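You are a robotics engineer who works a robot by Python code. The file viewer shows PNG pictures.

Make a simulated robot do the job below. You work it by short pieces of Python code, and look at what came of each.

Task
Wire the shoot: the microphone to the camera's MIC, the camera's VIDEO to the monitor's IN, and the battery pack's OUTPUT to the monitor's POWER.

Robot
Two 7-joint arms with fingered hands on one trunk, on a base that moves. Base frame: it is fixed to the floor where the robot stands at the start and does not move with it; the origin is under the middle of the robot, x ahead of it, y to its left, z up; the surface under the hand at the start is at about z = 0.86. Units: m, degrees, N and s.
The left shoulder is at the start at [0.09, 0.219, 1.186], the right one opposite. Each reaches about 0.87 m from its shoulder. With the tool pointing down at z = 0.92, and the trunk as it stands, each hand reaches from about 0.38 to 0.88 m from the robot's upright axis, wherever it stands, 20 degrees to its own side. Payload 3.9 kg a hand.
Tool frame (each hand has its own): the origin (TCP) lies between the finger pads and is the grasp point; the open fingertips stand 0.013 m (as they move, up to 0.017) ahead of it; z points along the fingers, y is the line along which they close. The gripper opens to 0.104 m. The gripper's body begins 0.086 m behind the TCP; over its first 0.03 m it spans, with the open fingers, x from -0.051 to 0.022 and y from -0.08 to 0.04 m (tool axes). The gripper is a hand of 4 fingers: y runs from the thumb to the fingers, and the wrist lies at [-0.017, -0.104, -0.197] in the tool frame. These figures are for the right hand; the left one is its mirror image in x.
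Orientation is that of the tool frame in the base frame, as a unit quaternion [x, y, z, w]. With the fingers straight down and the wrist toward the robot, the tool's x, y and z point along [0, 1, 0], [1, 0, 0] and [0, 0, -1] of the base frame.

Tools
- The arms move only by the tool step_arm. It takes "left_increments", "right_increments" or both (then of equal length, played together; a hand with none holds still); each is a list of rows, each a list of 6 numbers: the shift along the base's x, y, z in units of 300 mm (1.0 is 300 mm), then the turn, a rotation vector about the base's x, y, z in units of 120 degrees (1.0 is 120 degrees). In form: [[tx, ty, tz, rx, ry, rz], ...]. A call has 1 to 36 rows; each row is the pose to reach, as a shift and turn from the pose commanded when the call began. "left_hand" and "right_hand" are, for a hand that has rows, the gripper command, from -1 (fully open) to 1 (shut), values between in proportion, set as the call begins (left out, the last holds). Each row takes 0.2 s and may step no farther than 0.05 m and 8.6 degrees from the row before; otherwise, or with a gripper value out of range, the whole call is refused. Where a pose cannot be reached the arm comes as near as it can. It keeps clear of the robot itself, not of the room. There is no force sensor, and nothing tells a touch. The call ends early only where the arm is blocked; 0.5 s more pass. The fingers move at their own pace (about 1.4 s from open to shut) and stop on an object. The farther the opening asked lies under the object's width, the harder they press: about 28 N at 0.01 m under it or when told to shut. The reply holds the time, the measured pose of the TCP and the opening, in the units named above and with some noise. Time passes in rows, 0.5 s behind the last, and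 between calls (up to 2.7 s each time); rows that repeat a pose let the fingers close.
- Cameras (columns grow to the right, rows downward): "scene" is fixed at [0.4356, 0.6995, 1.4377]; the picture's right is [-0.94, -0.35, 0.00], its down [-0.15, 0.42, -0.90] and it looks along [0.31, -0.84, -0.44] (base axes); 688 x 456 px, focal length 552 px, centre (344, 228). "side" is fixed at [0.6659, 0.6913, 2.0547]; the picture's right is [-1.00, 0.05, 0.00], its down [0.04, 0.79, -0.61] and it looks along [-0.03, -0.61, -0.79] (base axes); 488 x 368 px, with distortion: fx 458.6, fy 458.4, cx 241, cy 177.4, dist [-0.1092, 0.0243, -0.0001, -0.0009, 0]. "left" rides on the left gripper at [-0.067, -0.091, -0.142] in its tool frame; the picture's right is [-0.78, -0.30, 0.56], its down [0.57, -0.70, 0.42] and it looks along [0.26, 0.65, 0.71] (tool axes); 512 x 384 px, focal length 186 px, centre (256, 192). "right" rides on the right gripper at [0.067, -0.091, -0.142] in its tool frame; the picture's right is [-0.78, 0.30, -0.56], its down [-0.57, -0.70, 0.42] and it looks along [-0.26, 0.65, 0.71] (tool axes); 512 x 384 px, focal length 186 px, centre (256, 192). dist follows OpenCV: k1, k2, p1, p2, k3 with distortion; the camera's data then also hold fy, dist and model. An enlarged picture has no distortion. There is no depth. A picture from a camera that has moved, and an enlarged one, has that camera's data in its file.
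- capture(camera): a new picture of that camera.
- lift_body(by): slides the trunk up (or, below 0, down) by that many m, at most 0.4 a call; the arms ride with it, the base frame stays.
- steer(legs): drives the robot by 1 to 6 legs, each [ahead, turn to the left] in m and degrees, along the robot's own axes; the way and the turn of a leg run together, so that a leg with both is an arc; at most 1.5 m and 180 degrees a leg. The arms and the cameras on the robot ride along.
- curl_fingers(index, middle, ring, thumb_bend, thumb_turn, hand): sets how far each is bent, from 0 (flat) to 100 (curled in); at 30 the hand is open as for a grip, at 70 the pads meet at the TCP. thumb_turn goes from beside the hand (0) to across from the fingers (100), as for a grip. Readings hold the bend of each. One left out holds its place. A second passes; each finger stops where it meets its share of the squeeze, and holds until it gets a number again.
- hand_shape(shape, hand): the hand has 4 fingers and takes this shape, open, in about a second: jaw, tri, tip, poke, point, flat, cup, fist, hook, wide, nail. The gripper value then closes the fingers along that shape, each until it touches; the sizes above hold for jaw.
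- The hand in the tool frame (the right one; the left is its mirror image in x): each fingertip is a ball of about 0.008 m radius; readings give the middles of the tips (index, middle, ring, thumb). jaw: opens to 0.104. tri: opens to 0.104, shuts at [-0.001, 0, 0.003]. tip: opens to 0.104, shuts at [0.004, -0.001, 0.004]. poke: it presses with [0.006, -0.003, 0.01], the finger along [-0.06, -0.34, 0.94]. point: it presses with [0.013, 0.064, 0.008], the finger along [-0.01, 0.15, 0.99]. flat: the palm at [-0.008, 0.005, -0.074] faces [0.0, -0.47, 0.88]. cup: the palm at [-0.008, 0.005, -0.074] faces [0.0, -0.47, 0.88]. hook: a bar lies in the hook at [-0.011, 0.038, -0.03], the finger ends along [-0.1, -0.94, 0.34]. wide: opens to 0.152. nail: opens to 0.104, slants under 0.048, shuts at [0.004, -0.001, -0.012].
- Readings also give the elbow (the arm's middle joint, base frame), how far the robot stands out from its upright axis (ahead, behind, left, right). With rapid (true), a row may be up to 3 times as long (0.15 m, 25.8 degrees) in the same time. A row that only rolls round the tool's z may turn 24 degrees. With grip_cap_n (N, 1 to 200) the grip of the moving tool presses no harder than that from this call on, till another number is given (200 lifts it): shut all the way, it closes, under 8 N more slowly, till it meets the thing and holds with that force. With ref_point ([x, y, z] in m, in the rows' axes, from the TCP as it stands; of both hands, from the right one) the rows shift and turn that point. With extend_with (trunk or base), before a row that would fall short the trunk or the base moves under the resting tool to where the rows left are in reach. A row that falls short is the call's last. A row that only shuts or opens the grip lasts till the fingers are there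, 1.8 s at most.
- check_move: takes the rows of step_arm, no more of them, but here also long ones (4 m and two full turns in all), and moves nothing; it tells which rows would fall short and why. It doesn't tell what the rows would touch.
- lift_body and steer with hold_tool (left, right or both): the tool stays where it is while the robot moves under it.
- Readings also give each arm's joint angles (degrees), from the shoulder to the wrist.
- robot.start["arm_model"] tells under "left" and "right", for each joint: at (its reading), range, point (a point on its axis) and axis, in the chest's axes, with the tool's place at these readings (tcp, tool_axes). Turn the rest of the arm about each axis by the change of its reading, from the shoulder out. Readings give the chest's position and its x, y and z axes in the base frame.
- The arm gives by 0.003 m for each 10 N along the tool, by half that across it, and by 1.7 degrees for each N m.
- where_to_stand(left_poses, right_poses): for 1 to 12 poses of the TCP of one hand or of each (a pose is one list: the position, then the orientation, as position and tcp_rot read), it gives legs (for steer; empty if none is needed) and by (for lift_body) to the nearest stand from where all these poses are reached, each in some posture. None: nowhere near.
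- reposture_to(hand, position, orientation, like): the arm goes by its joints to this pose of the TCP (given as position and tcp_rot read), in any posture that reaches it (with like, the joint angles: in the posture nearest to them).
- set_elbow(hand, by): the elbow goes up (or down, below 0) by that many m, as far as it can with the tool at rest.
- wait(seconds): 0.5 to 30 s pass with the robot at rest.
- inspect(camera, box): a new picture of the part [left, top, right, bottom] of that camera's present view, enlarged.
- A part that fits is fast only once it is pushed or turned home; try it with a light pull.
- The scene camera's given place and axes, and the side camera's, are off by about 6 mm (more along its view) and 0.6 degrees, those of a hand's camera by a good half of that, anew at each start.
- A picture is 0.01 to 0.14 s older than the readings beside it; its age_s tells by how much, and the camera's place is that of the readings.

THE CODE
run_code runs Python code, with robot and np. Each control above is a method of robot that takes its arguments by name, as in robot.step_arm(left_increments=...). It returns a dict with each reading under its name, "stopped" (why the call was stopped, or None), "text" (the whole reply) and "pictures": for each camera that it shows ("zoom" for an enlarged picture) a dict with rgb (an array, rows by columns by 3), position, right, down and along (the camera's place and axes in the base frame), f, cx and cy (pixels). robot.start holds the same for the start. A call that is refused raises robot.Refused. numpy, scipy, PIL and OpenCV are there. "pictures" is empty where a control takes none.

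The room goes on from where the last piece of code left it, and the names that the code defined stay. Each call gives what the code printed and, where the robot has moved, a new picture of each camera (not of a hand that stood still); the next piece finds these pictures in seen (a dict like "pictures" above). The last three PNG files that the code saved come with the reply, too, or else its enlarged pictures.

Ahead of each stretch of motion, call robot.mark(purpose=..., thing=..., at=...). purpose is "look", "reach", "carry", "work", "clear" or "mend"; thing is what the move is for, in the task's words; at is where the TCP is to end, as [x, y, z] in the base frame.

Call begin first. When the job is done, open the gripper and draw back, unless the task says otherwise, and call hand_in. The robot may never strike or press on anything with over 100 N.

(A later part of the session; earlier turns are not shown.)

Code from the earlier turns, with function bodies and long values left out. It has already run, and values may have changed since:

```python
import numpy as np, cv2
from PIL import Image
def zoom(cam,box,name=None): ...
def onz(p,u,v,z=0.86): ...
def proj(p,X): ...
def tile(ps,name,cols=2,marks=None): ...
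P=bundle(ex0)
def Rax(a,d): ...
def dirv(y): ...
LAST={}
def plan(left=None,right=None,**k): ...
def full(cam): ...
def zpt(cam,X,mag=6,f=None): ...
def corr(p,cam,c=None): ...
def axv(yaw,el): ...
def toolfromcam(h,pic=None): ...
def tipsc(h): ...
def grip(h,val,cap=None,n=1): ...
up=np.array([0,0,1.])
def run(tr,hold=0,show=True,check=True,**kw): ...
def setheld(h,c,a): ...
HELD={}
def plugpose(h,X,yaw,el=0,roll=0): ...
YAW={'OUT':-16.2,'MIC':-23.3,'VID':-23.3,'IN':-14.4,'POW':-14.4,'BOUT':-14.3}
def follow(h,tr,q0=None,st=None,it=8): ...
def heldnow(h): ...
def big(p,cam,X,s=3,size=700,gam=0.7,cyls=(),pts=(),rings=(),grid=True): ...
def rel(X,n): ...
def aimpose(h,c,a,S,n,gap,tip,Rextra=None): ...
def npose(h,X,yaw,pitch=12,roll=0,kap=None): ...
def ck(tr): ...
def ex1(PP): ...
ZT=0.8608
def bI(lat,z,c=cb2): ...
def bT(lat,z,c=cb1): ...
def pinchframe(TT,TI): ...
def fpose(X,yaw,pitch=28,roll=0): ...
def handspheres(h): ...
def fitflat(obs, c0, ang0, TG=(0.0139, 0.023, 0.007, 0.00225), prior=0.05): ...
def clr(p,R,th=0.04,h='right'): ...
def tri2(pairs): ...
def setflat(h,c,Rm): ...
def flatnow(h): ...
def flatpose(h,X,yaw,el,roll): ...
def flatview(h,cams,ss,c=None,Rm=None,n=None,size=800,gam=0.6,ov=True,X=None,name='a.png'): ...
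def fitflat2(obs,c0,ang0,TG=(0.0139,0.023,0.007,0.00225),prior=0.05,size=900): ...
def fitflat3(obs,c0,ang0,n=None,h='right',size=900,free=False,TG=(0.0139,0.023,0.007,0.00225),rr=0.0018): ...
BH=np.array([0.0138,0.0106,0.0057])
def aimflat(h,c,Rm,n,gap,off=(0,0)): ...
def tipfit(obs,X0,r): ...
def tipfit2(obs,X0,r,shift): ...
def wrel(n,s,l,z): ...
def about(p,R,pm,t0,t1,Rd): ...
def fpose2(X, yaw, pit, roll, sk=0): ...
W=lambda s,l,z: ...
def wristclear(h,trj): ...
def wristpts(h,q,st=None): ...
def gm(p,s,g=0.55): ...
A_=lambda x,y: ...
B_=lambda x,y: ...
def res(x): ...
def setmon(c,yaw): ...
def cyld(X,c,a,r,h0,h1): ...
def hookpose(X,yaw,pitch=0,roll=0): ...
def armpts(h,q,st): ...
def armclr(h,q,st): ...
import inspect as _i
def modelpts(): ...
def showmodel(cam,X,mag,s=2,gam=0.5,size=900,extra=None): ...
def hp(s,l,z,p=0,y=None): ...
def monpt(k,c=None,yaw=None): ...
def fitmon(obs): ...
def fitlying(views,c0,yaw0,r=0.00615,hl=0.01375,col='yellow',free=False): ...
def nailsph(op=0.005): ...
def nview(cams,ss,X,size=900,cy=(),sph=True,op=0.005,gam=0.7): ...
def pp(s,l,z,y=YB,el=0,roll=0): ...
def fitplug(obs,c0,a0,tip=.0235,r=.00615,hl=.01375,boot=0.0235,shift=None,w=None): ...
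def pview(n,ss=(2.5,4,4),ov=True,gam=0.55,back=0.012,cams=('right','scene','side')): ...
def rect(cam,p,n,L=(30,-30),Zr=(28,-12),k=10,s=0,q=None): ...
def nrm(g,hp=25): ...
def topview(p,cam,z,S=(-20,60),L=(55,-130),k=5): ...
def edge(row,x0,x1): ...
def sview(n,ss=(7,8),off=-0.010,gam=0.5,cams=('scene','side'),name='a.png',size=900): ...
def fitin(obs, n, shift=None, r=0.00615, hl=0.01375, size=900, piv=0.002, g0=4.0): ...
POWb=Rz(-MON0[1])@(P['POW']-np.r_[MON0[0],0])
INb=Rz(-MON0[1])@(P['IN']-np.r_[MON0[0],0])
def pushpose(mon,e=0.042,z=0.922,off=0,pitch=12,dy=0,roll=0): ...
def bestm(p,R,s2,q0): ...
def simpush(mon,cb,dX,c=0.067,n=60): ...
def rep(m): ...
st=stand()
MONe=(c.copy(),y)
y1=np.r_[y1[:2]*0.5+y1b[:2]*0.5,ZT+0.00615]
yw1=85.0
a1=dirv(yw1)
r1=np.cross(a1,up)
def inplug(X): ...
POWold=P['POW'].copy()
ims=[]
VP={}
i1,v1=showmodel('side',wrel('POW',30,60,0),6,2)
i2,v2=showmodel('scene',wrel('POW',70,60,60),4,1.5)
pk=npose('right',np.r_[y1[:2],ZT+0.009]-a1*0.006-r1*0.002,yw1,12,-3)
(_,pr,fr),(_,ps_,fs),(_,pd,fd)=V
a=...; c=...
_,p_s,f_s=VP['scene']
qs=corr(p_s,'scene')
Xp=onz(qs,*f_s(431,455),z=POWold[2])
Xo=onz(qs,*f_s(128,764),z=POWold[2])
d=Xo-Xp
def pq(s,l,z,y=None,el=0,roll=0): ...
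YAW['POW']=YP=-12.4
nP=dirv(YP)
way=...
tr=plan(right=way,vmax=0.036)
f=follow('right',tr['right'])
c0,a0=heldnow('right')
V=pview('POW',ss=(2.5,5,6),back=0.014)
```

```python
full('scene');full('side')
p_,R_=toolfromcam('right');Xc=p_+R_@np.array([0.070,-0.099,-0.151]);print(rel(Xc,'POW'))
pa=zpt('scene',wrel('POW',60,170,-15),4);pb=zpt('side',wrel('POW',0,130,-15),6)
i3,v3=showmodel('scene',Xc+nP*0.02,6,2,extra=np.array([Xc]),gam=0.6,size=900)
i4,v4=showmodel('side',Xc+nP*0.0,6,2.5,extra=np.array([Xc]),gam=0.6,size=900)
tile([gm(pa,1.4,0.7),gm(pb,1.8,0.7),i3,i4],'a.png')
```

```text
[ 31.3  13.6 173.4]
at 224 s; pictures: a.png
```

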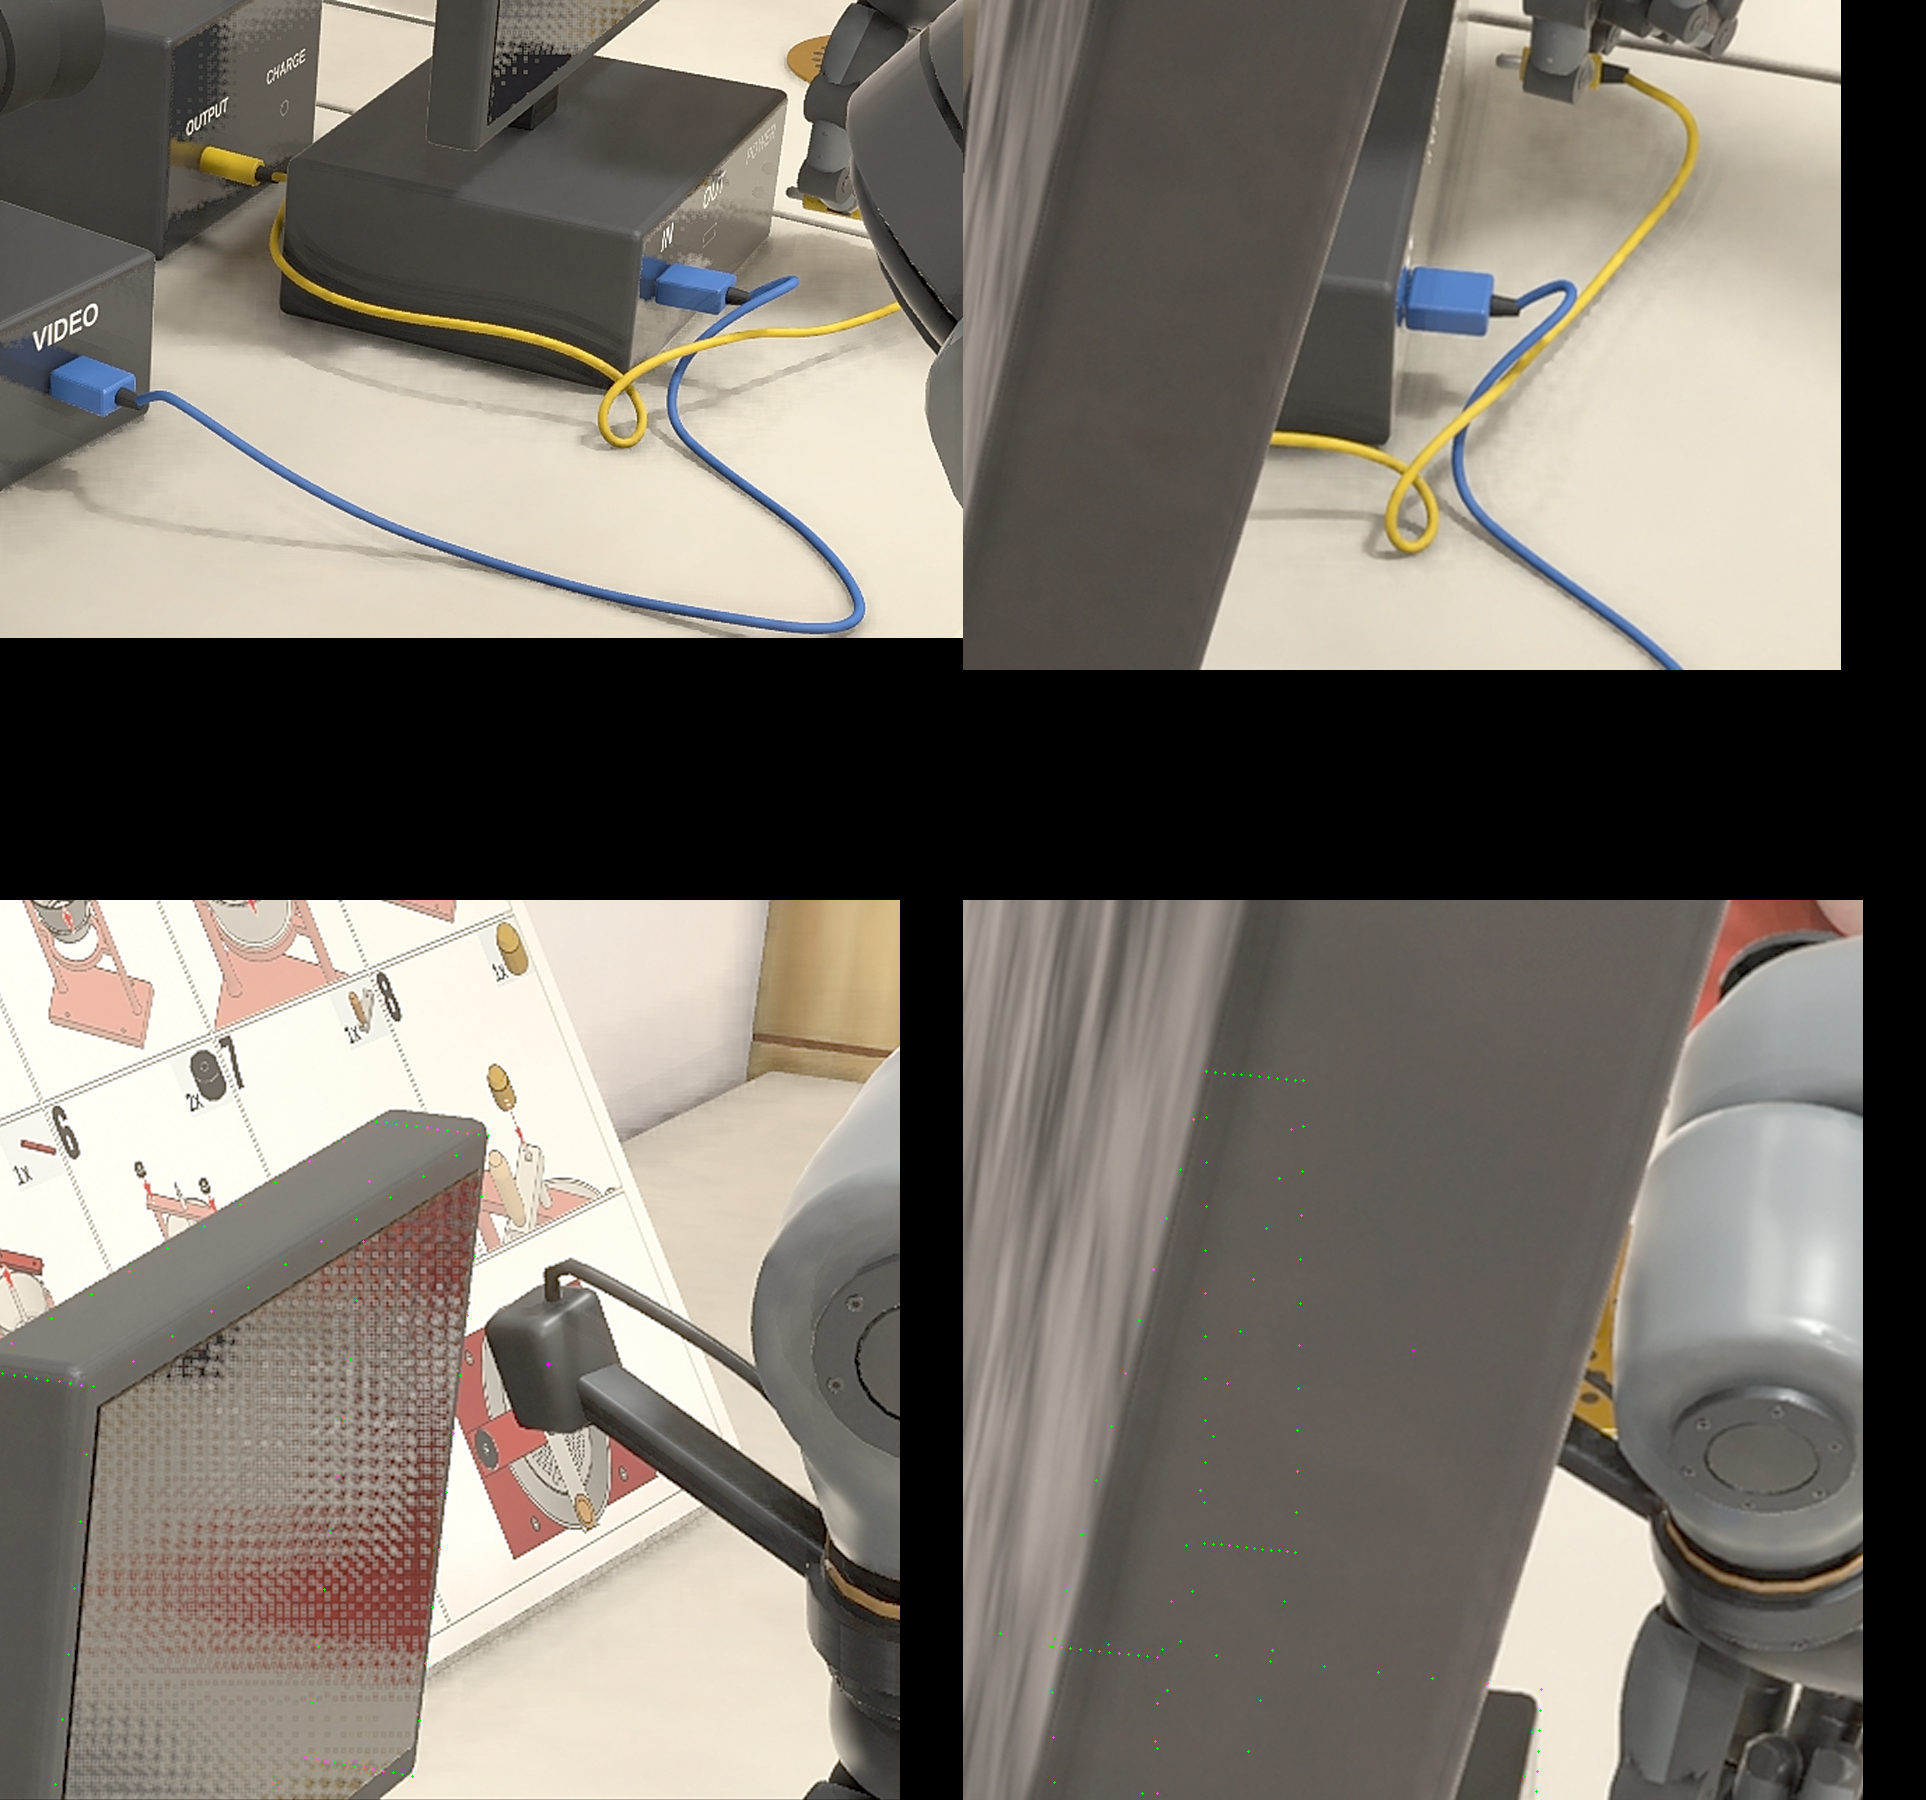

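```python
V=pview('POW',ss=(2.5,7,8),back=0.014,ov=False,gam=0.7)
def topv(p,cam,n,z,S=(-20,60),L=(55,-130),k=5,gam=0.6):
    v=dirv(YAW[n]);lv=np.cross(up,v)
    q=corr(p,cam);ss=np.linspace(S[1],S[0],int((S[1]-S[0])*k)+1);ls=np.linspace(L[0],L[1],int(abs(L[1]-L[0])*k)+1)
    X=P[n]+(v*ss[:,None,None]+lv*ls[None,:,None]+up*z)*1e-3;uv=proj(q,X).astype(np.float32)
    im=cv2.remap(np.asarray(p['rgb']).astype(np.uint8),uv[...,0],uv[...,1],cv2.INTER_CUBIC);return np.clip((im/255.)**gam*255,0,255).astype(np.uint8)
fr_=full('right');pz=zoom('right',[110,134,330,384]);print('cam',rel(np.array(corr(pz,'right')['position']),'POW'))
t1=topv(pz,'right','POW',33.5,S=(-30,30),L=(140,-45),k=10);t2=topv(pz,'right','POW',0,S=(-50,10),L=(140,-45),k=10)
g=rect('scene',VP['scene'][1],'POW',L=(140,-45),Zr=(40,-12),k=10);g=np.clip((np.clip(g,0,255)/255.)**0.7*255,0,255).astype(np.uint8)
Image.fromarray(np.concatenate([t1,t2,np.dstack([g]*3)],0)).save('b.png')
```

```text
cam [ 27.4  12.7 163.2]
at 224 s; pictures: a.png, b.png
```

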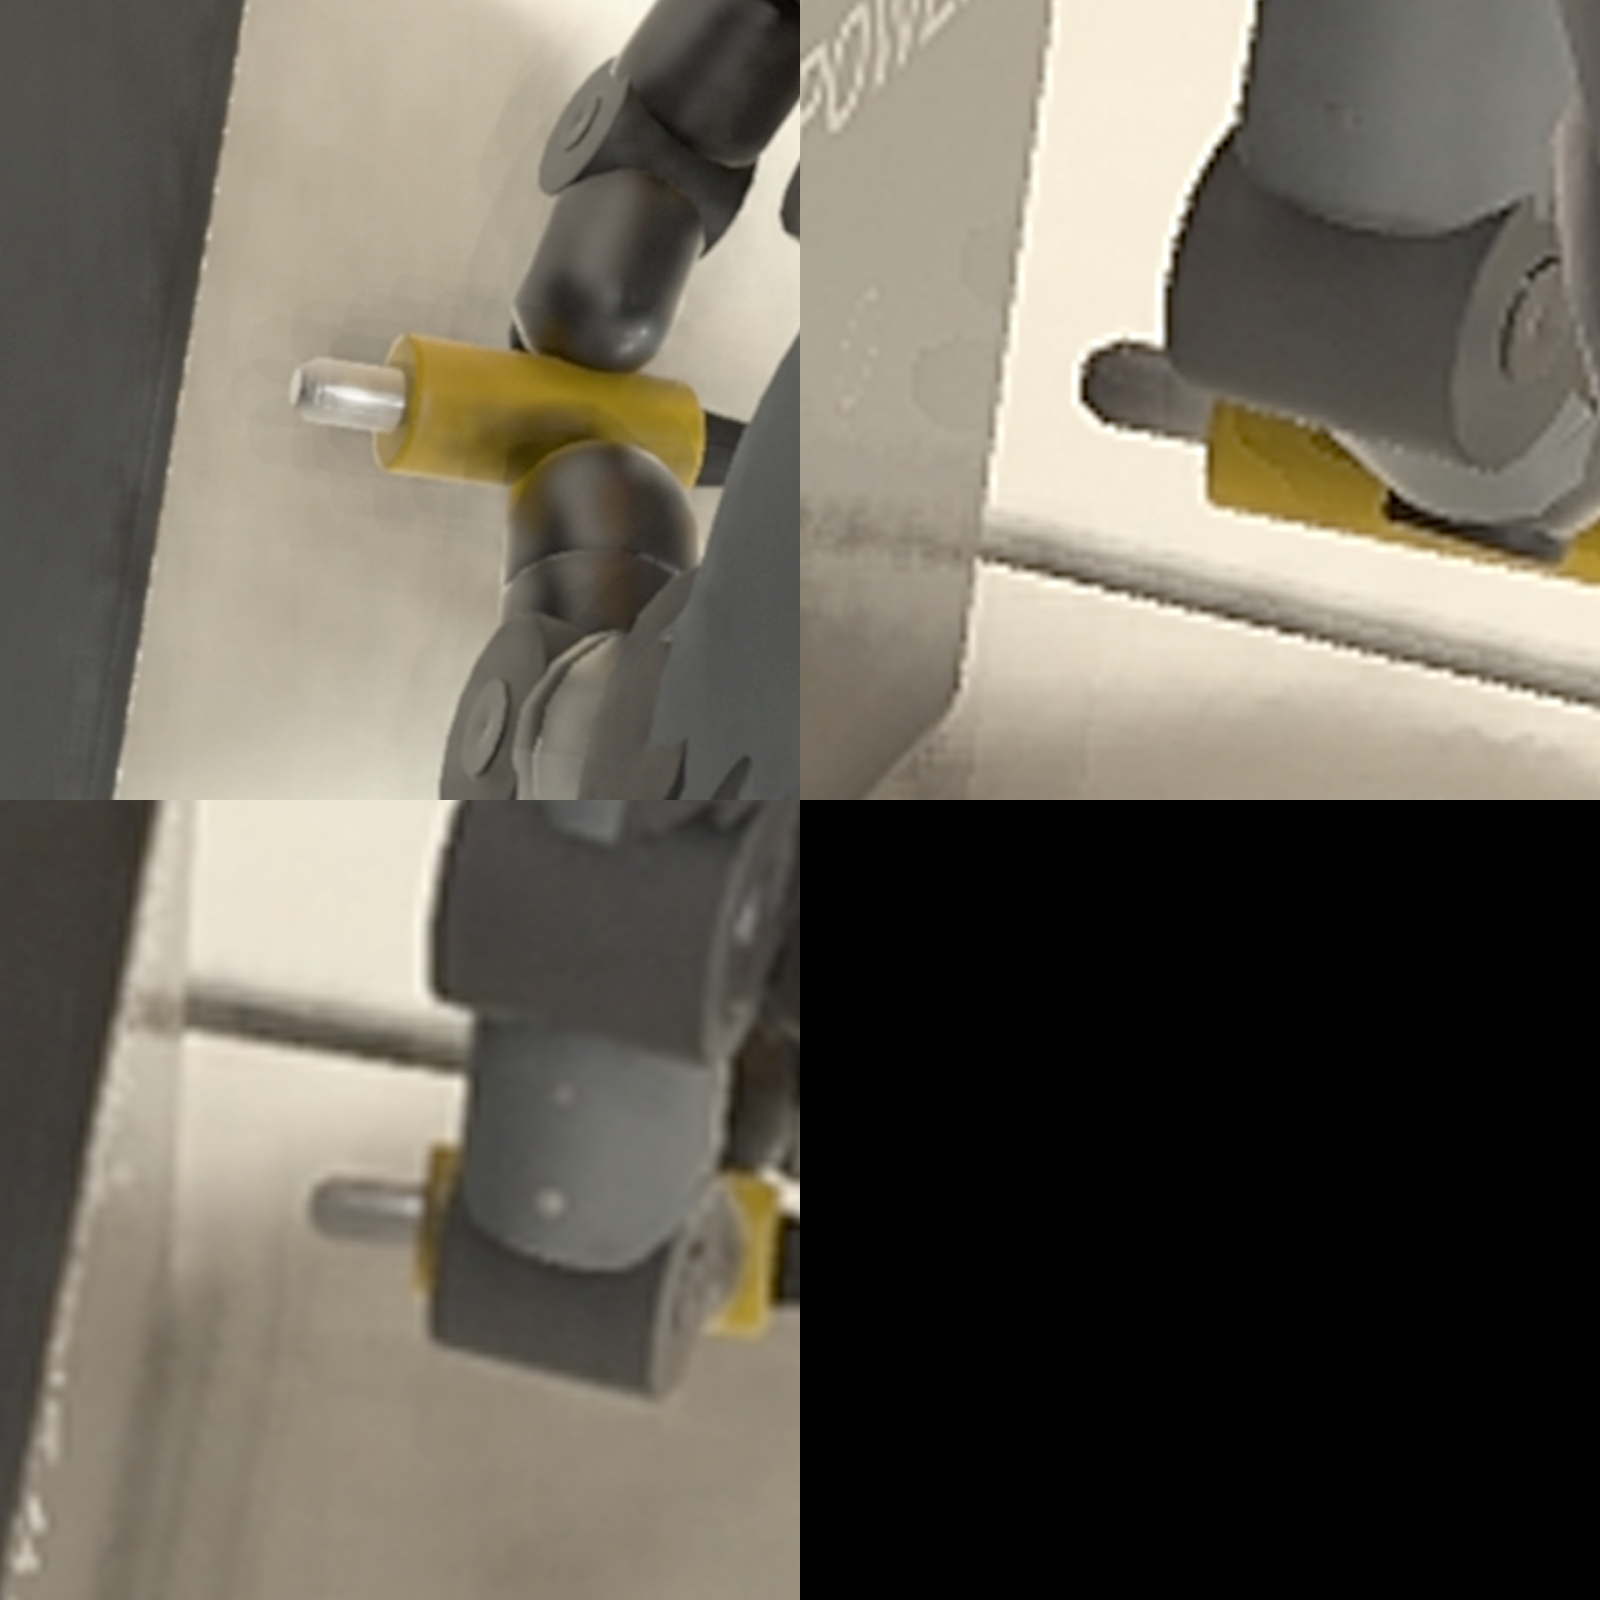

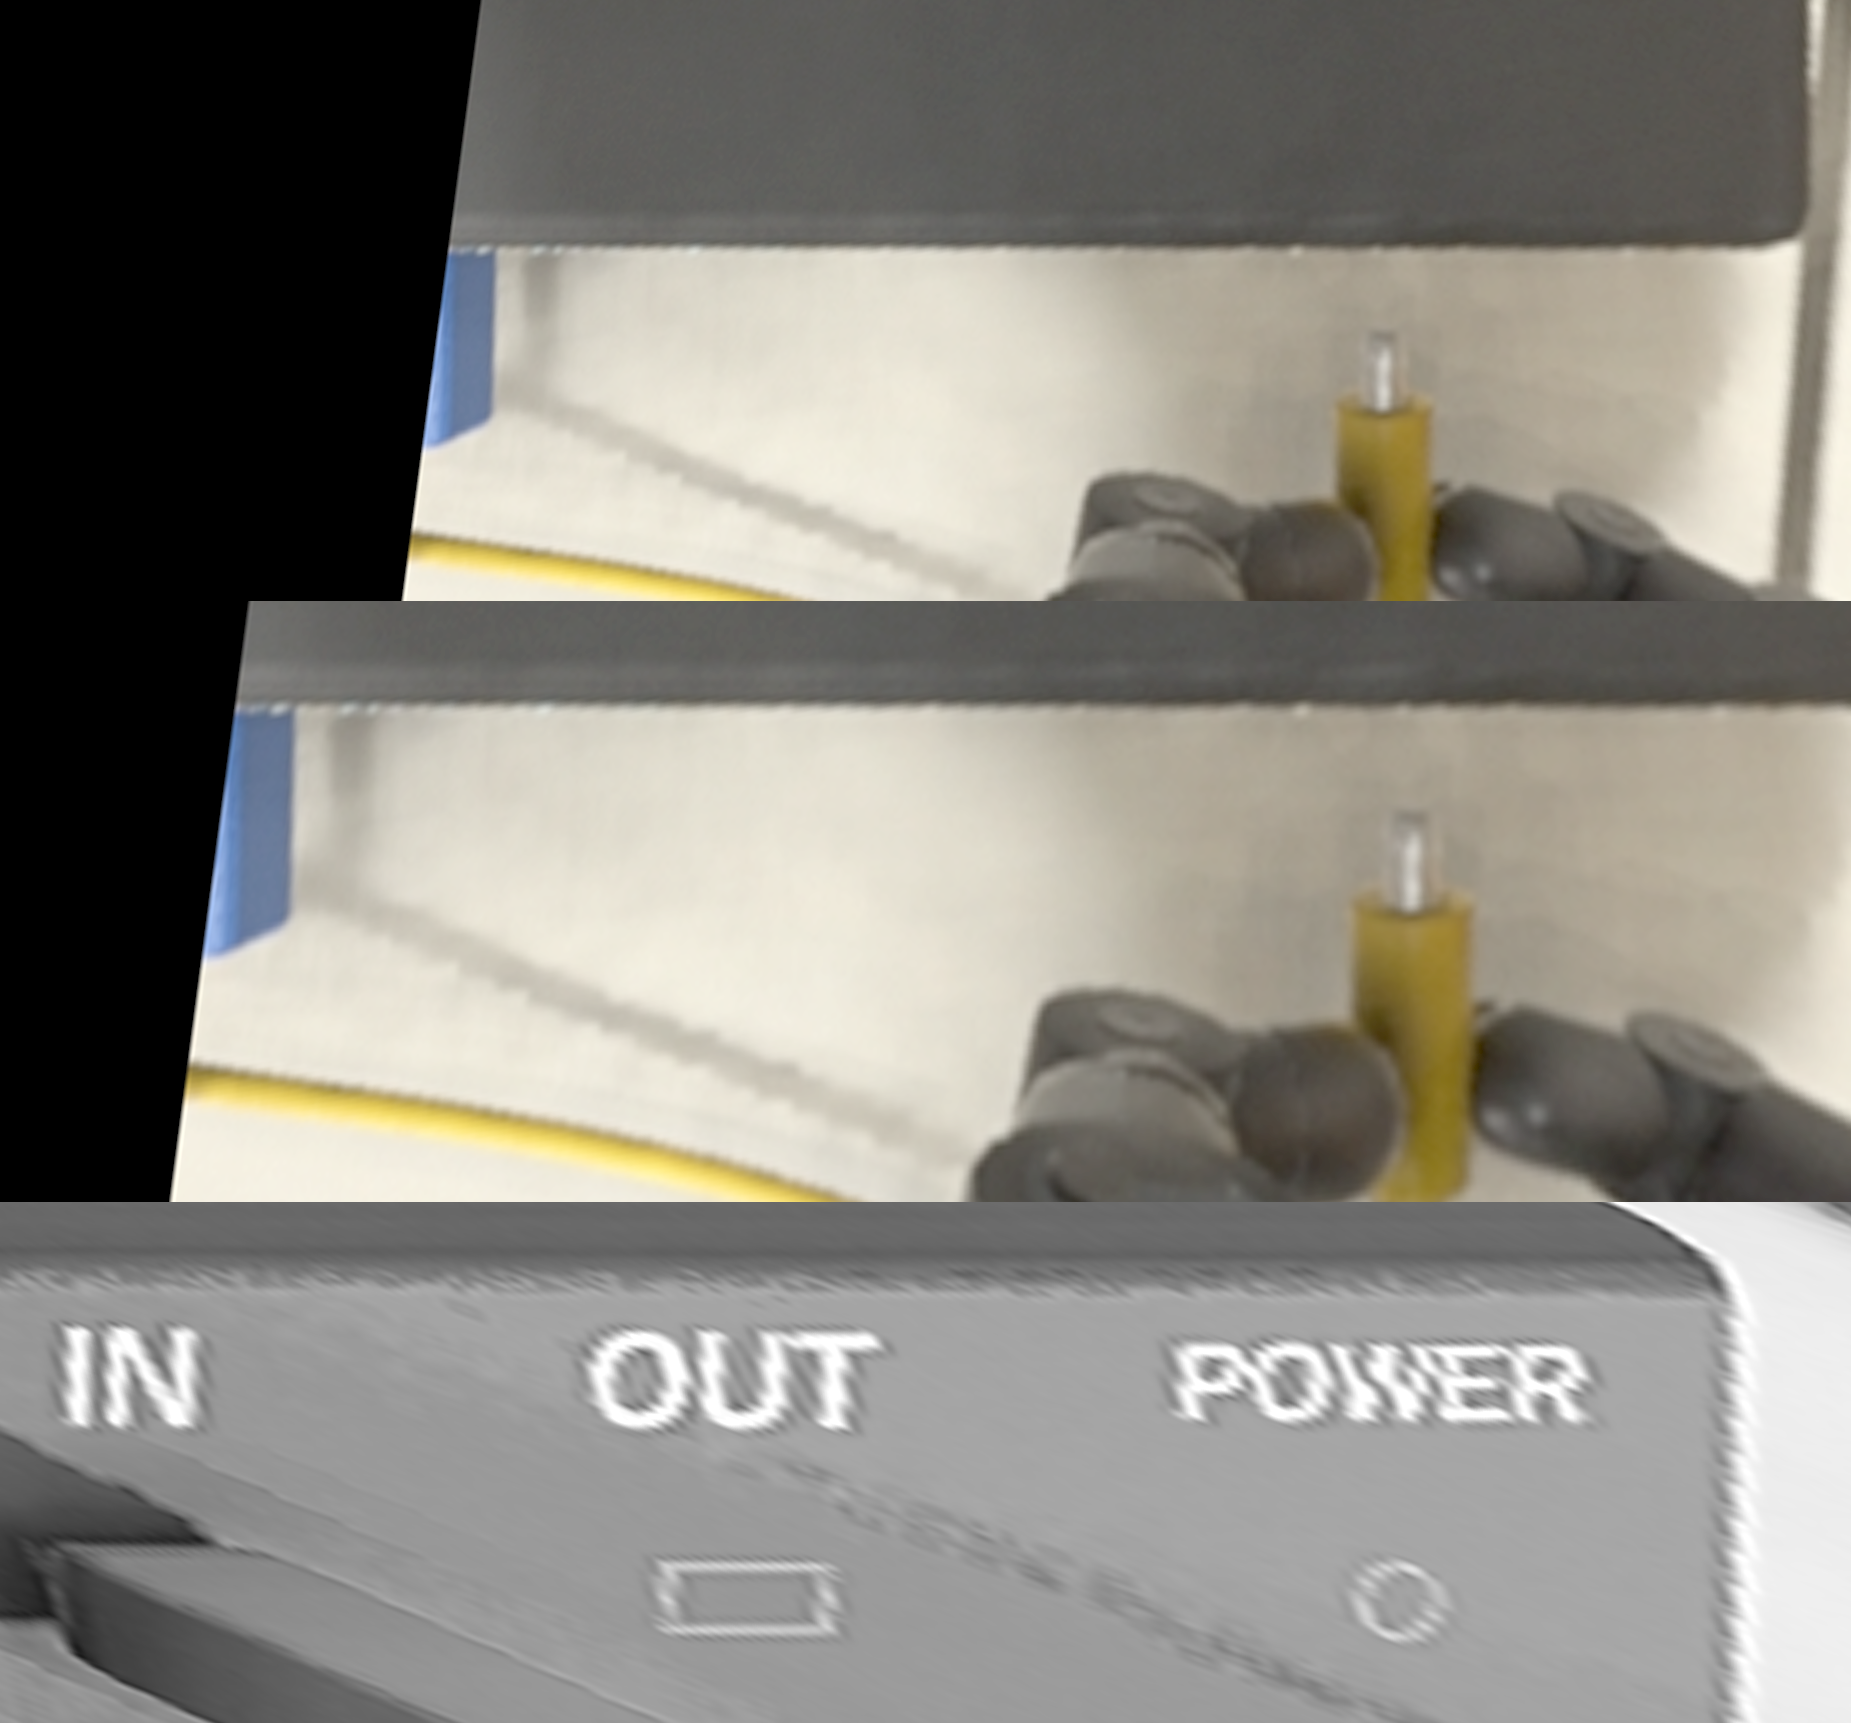

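```python
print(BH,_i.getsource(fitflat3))
Xb=wrel('POW',-14,129.3,0);ims=[];VI=[]
for cam,s in (('scene',7),('side',8)):
    full(cam);p=zpt(cam,Xb,6);im,f=big(p,cam,Xb,s,900,gam=0.7);ims.append(im);VI.append((cam,p,f))
tile(ims,'a.png',2)
```

```text
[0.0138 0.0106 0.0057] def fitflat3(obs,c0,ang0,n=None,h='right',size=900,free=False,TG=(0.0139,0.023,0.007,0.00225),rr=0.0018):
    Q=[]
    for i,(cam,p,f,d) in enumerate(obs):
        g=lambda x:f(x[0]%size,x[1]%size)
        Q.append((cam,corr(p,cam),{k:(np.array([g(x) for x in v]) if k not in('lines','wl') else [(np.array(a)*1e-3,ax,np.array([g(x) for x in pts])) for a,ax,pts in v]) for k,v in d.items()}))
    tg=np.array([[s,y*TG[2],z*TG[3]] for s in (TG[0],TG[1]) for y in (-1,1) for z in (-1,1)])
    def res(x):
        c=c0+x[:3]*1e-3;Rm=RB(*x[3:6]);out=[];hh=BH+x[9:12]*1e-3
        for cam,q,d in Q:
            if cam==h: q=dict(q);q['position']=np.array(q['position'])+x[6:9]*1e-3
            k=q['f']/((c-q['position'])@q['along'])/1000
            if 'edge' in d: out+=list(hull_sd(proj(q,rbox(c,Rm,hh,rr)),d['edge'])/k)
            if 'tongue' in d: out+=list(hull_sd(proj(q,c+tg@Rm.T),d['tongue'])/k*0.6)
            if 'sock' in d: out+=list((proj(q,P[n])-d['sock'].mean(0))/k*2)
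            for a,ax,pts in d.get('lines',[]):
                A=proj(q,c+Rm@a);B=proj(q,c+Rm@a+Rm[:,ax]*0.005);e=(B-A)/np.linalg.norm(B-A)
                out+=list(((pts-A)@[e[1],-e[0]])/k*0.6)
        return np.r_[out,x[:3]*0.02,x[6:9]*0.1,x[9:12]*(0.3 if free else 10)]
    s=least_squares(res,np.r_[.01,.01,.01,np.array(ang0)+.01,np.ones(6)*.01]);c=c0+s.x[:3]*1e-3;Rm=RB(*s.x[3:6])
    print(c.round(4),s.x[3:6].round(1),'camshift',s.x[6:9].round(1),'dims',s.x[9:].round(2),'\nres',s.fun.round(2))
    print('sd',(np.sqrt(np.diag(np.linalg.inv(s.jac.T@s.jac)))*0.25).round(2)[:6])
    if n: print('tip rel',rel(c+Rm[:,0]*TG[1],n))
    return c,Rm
at 224 s; pictures: a.png
```

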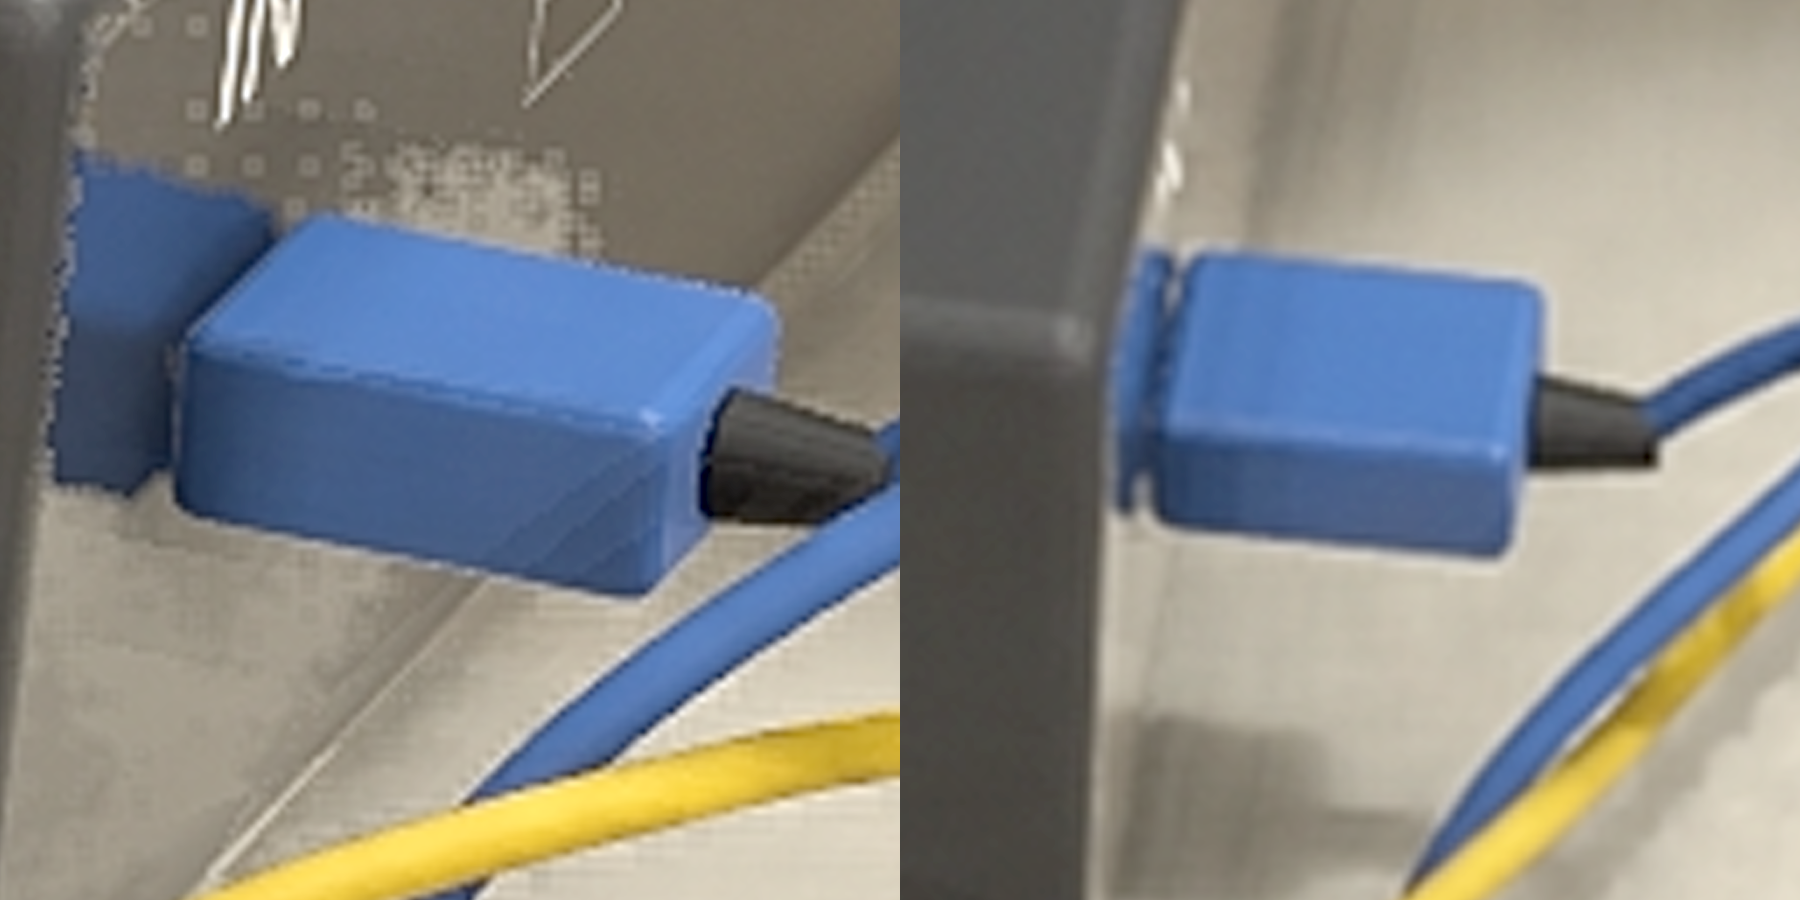

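```python
cb,Rb=fitflat3([(*VI[0],{'edge':[(360,217),(480,241),(600,266),(740,293),(778,330),(776,375),(700,535),(672,570),(600,591),(480,569),(350,543),(220,518),(178,470),(184,380),(225,305),(280,248)]}),(*VI[1],{'edge':[(1230,254),(1350,265),(1500,279),(1544,320),(1525,490),(1460,554),(1330,542),(1200,530),(1153,480),(1165,400),(1180,310)]})],Xb,(YP,0,0),h='none',free=True)
Xin=cb+Rb[:,0]*0.014;print('IN',Xin,rel(Xin,'POW'))
zs=Xin[2]
Xp=onz(qs,*f_s(431,455),z=zs);Xo=onz(qs,*f_s(128,764),z=zs);d=Xin-Xp
print(rel(Xp,'POW'),rel(Xo,'POW'),np.linalg.norm(d),np.degrees(np.arctan2(d[1],d[0]))-90)
(_,pr,fr),(_,ps_,fs),(_,pd,fd)=V
sc=('scene',ps_,fs,{'tip':(1084,380),'pin':[(1125,341),(1155,346),(1125,425),(1190,437)],'edge':[(1230,506),(1330,527),(1450,552),(1580,579),(1207,460)]})
sd=('side',pd,fd,{'tip':(309,1204),'pin':[(350,1180),(400,1184),(350,1235),(400,1240)],'edge':[(445,1147),(735,1173),(765,1177),(725,1332),(755,1336),(778,1210),(416,1270),(425,1175)]})
c0,a0=heldnow('right')
c,a=fitplug([sc,sd],c0,a0,tip=0.023);print('tip',rel(c+a*.023,'POW')-rel(Xp,'POW'),'centre',rel(c,'POW')-rel(Xp,'POW'))
```

```text
[ 0.5143 -0.5376  0.9004] [-12.9  -1.9  -2.9] camshift [ 0.  0. -0.] dims [ 0.01 -0.34 -0.21] 
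res [ 0.24  0.17  0.05  0.03  0.25  0.35  0.09  0.14 -0.16 -0.07 -0.08 -0.05
 -0.25 -0.24 -0.06 -0.23 -0.18 -0.15 -0.14 -0.53 -0.27  0.07  0.11  0.14
  0.47  0.01  0.25 -0.01 -0.08  0.02  0.    0.   -0.    0.   -0.1  -0.06]
sd [0.07 0.3  0.19 1.01 0.79 2.36]
IN [ 0.528  -0.5407  0.8999] [  0.1 125.3   0.8]
[-0.5  1.9  0.8] [-0.3 66.4  0.8] 0.12341658342382399 -12.702404414400092
[ 0.4658 -0.6526  0.9015] yaw -14.7 el -1.5 res mm [-0.5 -0.4 -0.3 -0.2 -0.1 -0.  -0.8 -0.2 -0.1 -0.4 -0.4  0.6 -0.  -0.6
 -0.1 -0.1  0.1  0.1 -0.4  0.   0.2 -0.6 -0.5 -0.7 -0.7 -0.1  0.2  0.1]
tip [-13.1  -0.2   1. ] centre [-36.1   0.7   1.6]
at 224 s; pictures: none, as the robot has not moved
```

```python
P['POW']=Xp.copy();YAW['POW']=YP=-12.6;nP=dirv(YP);lP=np.cross(up,nP)
tipX=wrel('POW',-13.3,-0.2,1.1);a=axv(-13.3,-0.9);c=tipX-a*0.023;setheld('right',c,a)
tgt=aimpose('right',c,a,P['POW'],nP,0.003,0.023,Rextra=Rax(-lP,1.0))
print((tgt[1]@HELD['right'][1]))
robot.mark(purpose='work',thing="yellow plug into the monitor's POWER",at=list(map(float,tgt[0]+nP*0.012)))
run(plan(right=[(*tgt,0.005)]))
c0,a0=heldnow('right');print(rel(c0+a0*.023,'POW'))
V=pview('POW',ss=(2.5,8,8),back=0.02,ov=False,gam=0.7)
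```

```text
[ 0.9766 -0.2143  0.0184]
NOTE ["right joints allow a turn about the tool's z of: [260.0, -60.0]"]
t 225.4 right [ 0.4706 -0.655   0.8905] err mm [ 0.9  0.9 -0.2] deg [ 0.1 -0.1 -0.1] open 0.0069 q [71.6, 100.2, -95.5, 94.8, -94.7, 65.1, -64.3] chest z 1.1963
[-2.4  0.5  0.4]
at 225 s; pictures: scene, right, side, a.png
```

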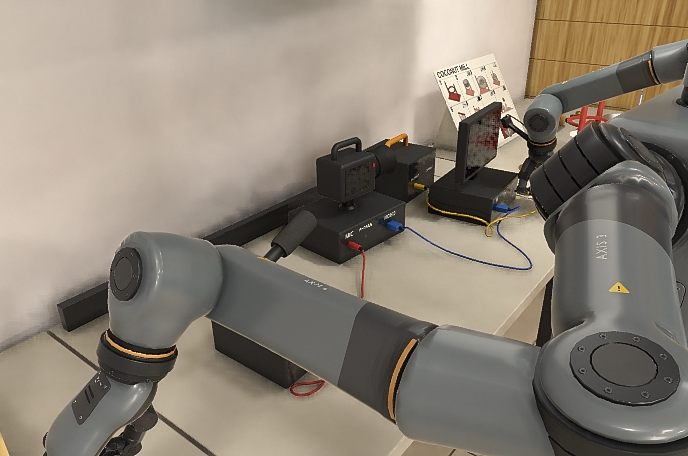

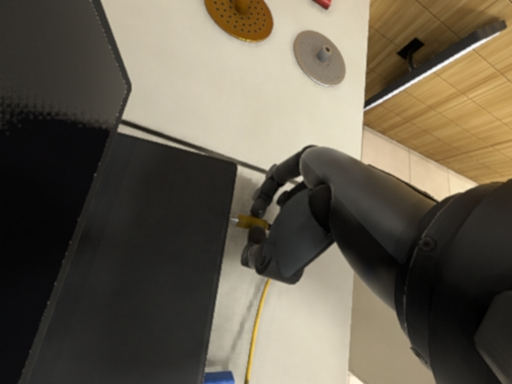

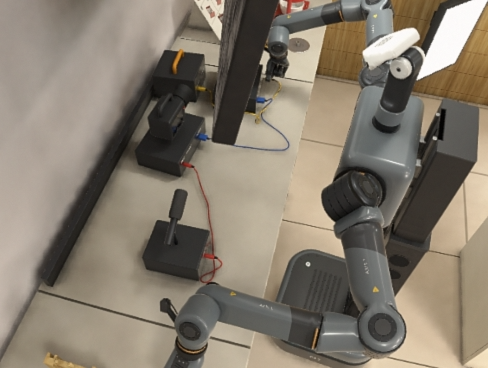

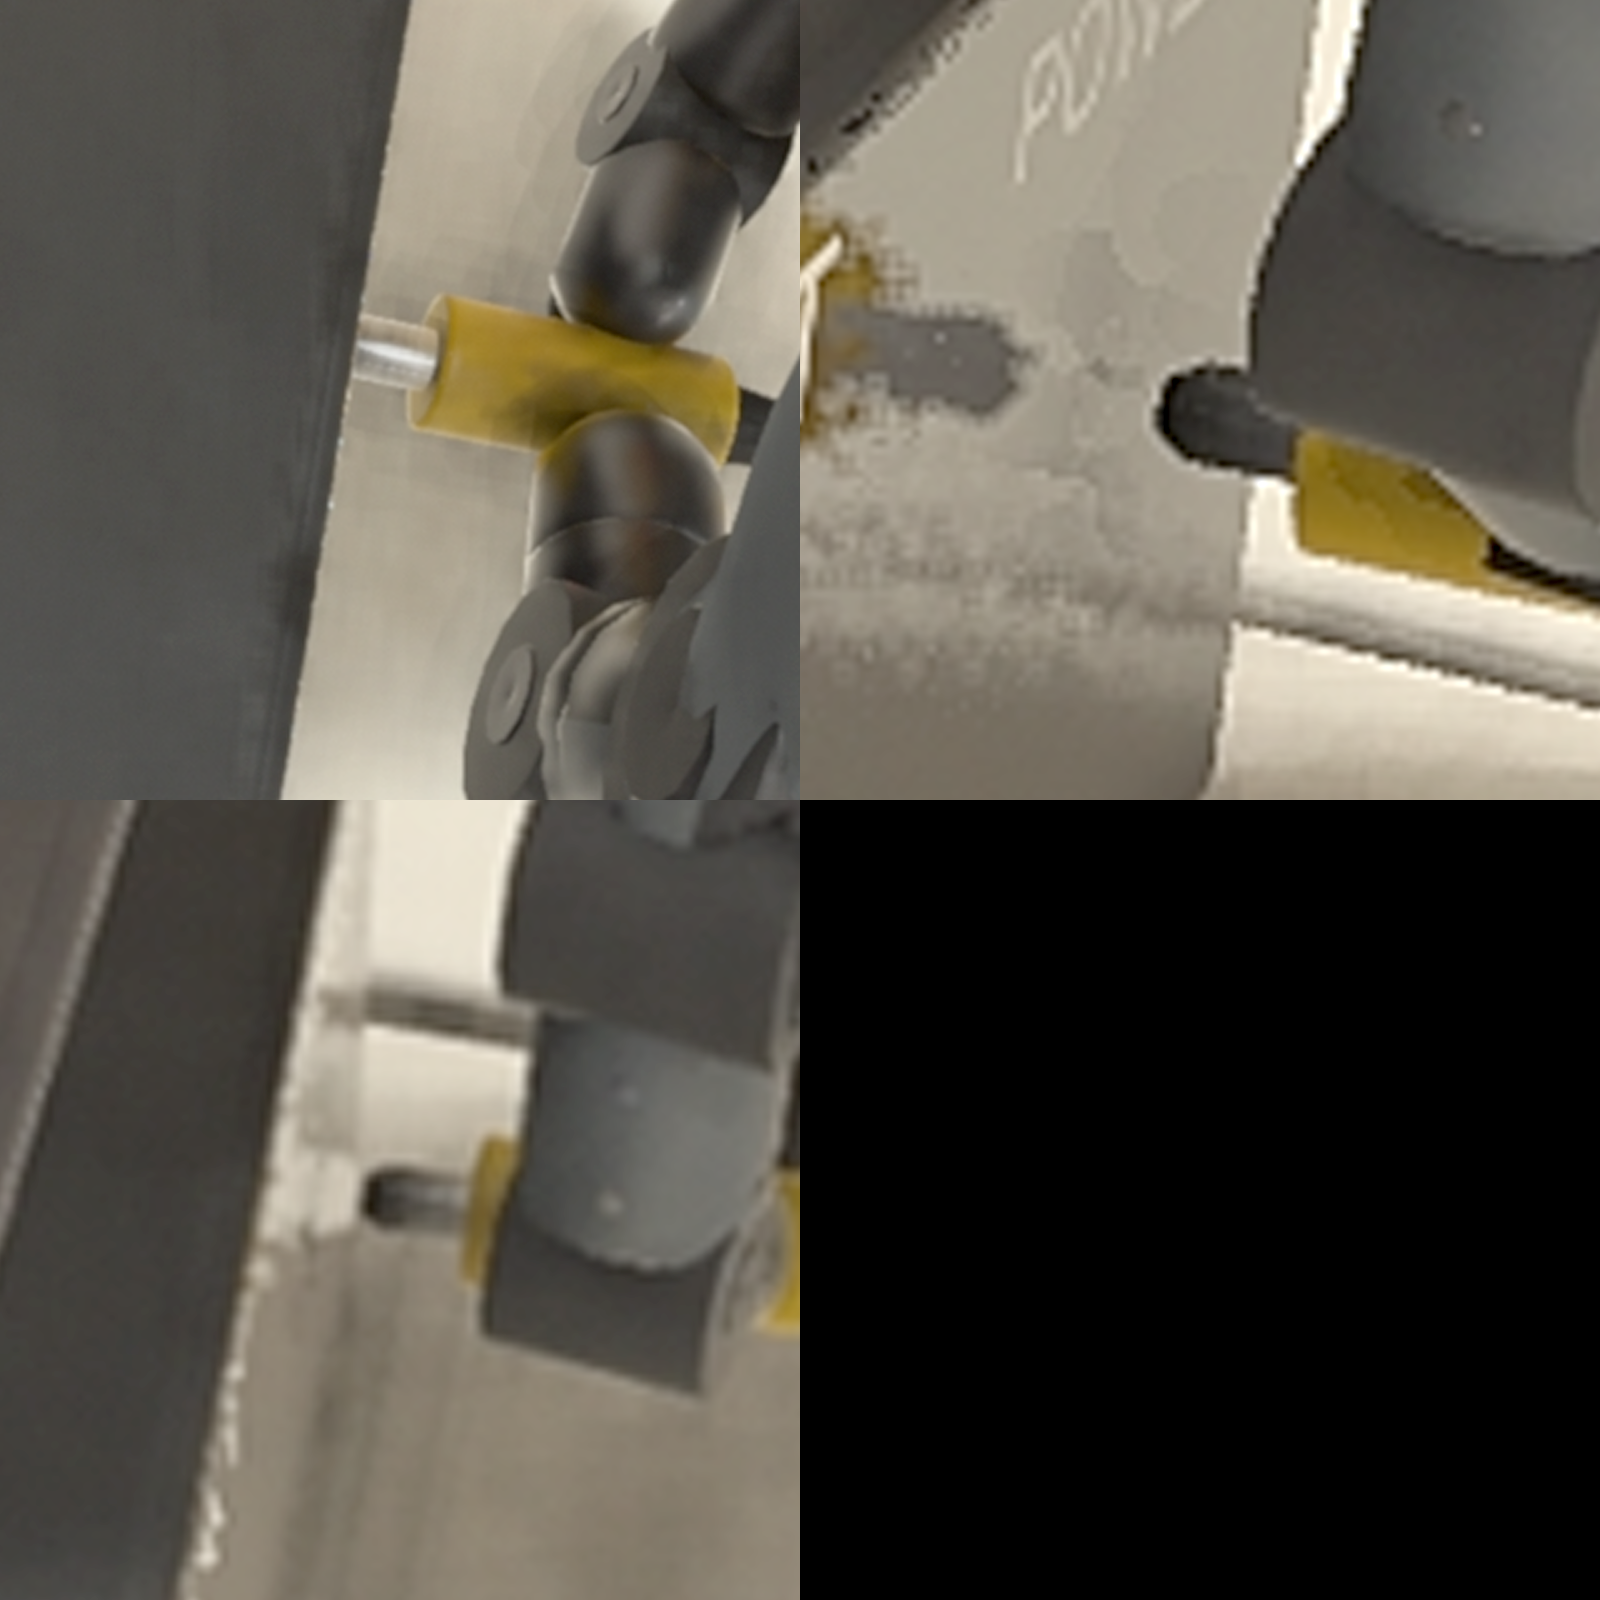

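```python
(_,pr,fr),(_,ps_,fs),(_,pd,fd)=V
q=corr(ps_,'scene');o=np.array(fs(0,0));ring=(proj(q,P['POW'])-o)*8;print('ring px',ring+[800,0])
def onface(uv):
    d=np.array(q['along'])+np.array(q['right'])*(uv[0]-q['cx'])/q['f']+np.array(q['down'])*(uv[1]-q['cy'])/q['f'];o=np.array(q['position']);return o+d*((P['POW']-o)@nP)/(d@nP)
print('mirror foot',rel(onface(fs(293,389)),'POW'))
sc=('scene',ps_,fs,{'tip':(1159,410),'pin':[(1205,368),(1240,373),(1205,464),(1275,477)],'edge':[(1320,555),(1400,573),(1480,591),(1297,500)]})
sd=('side',pd,fd,{'tip':(361,1193),'pin':[(400,1167),(450,1172),(400,1226),(450,1232)],'edge':[(500,1138),(790,1169),(775,1332),(466,1260),(475,1165)]})
c,a=fitplug([sc,sd],c0,a0,tip=0.023);print('tip',rel(c+a*.023,'POW'),'centre',rel(c,'POW'))
fr_=full('right');pz=zoom('right',[110,134,330,384]);print('cam',rel(np.array(corr(pz,'right')['position']),'POW'))
t1=topv(pz,'right','POW',33.5,S=(-30,20),L=(140,-50),k=10);t2=topv(pz,'right','POW',0,S=(-45,5),L=(140,-50),k=10)
Image.fromarray(np.concatenate([t1,t2],0)).save('a.png')
```

```text
ring px [1099.7405  382.1922]
mirror foot [-0.   1.1  0. ]
[ 0.4758 -0.6563  0.8989] yaw -16.1 el -1.4 res mm [-0.2 -0.3 -0.3 -0.2 -0.1 -0.8 -0.3 -0.2 -0.3 -0.4  0.7 -0.  -0.6  0.
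  0.4 -0.   0.2 -0.4 -0.3 -0.5 -0.6 -0.  -0.1 -0. ]
tip [-2.5 -2.2 -1.6] centre [-25.4  -0.8  -1. ]
cam [ 32.7  12.  163.1]
at 225 s; pictures: a.png
```

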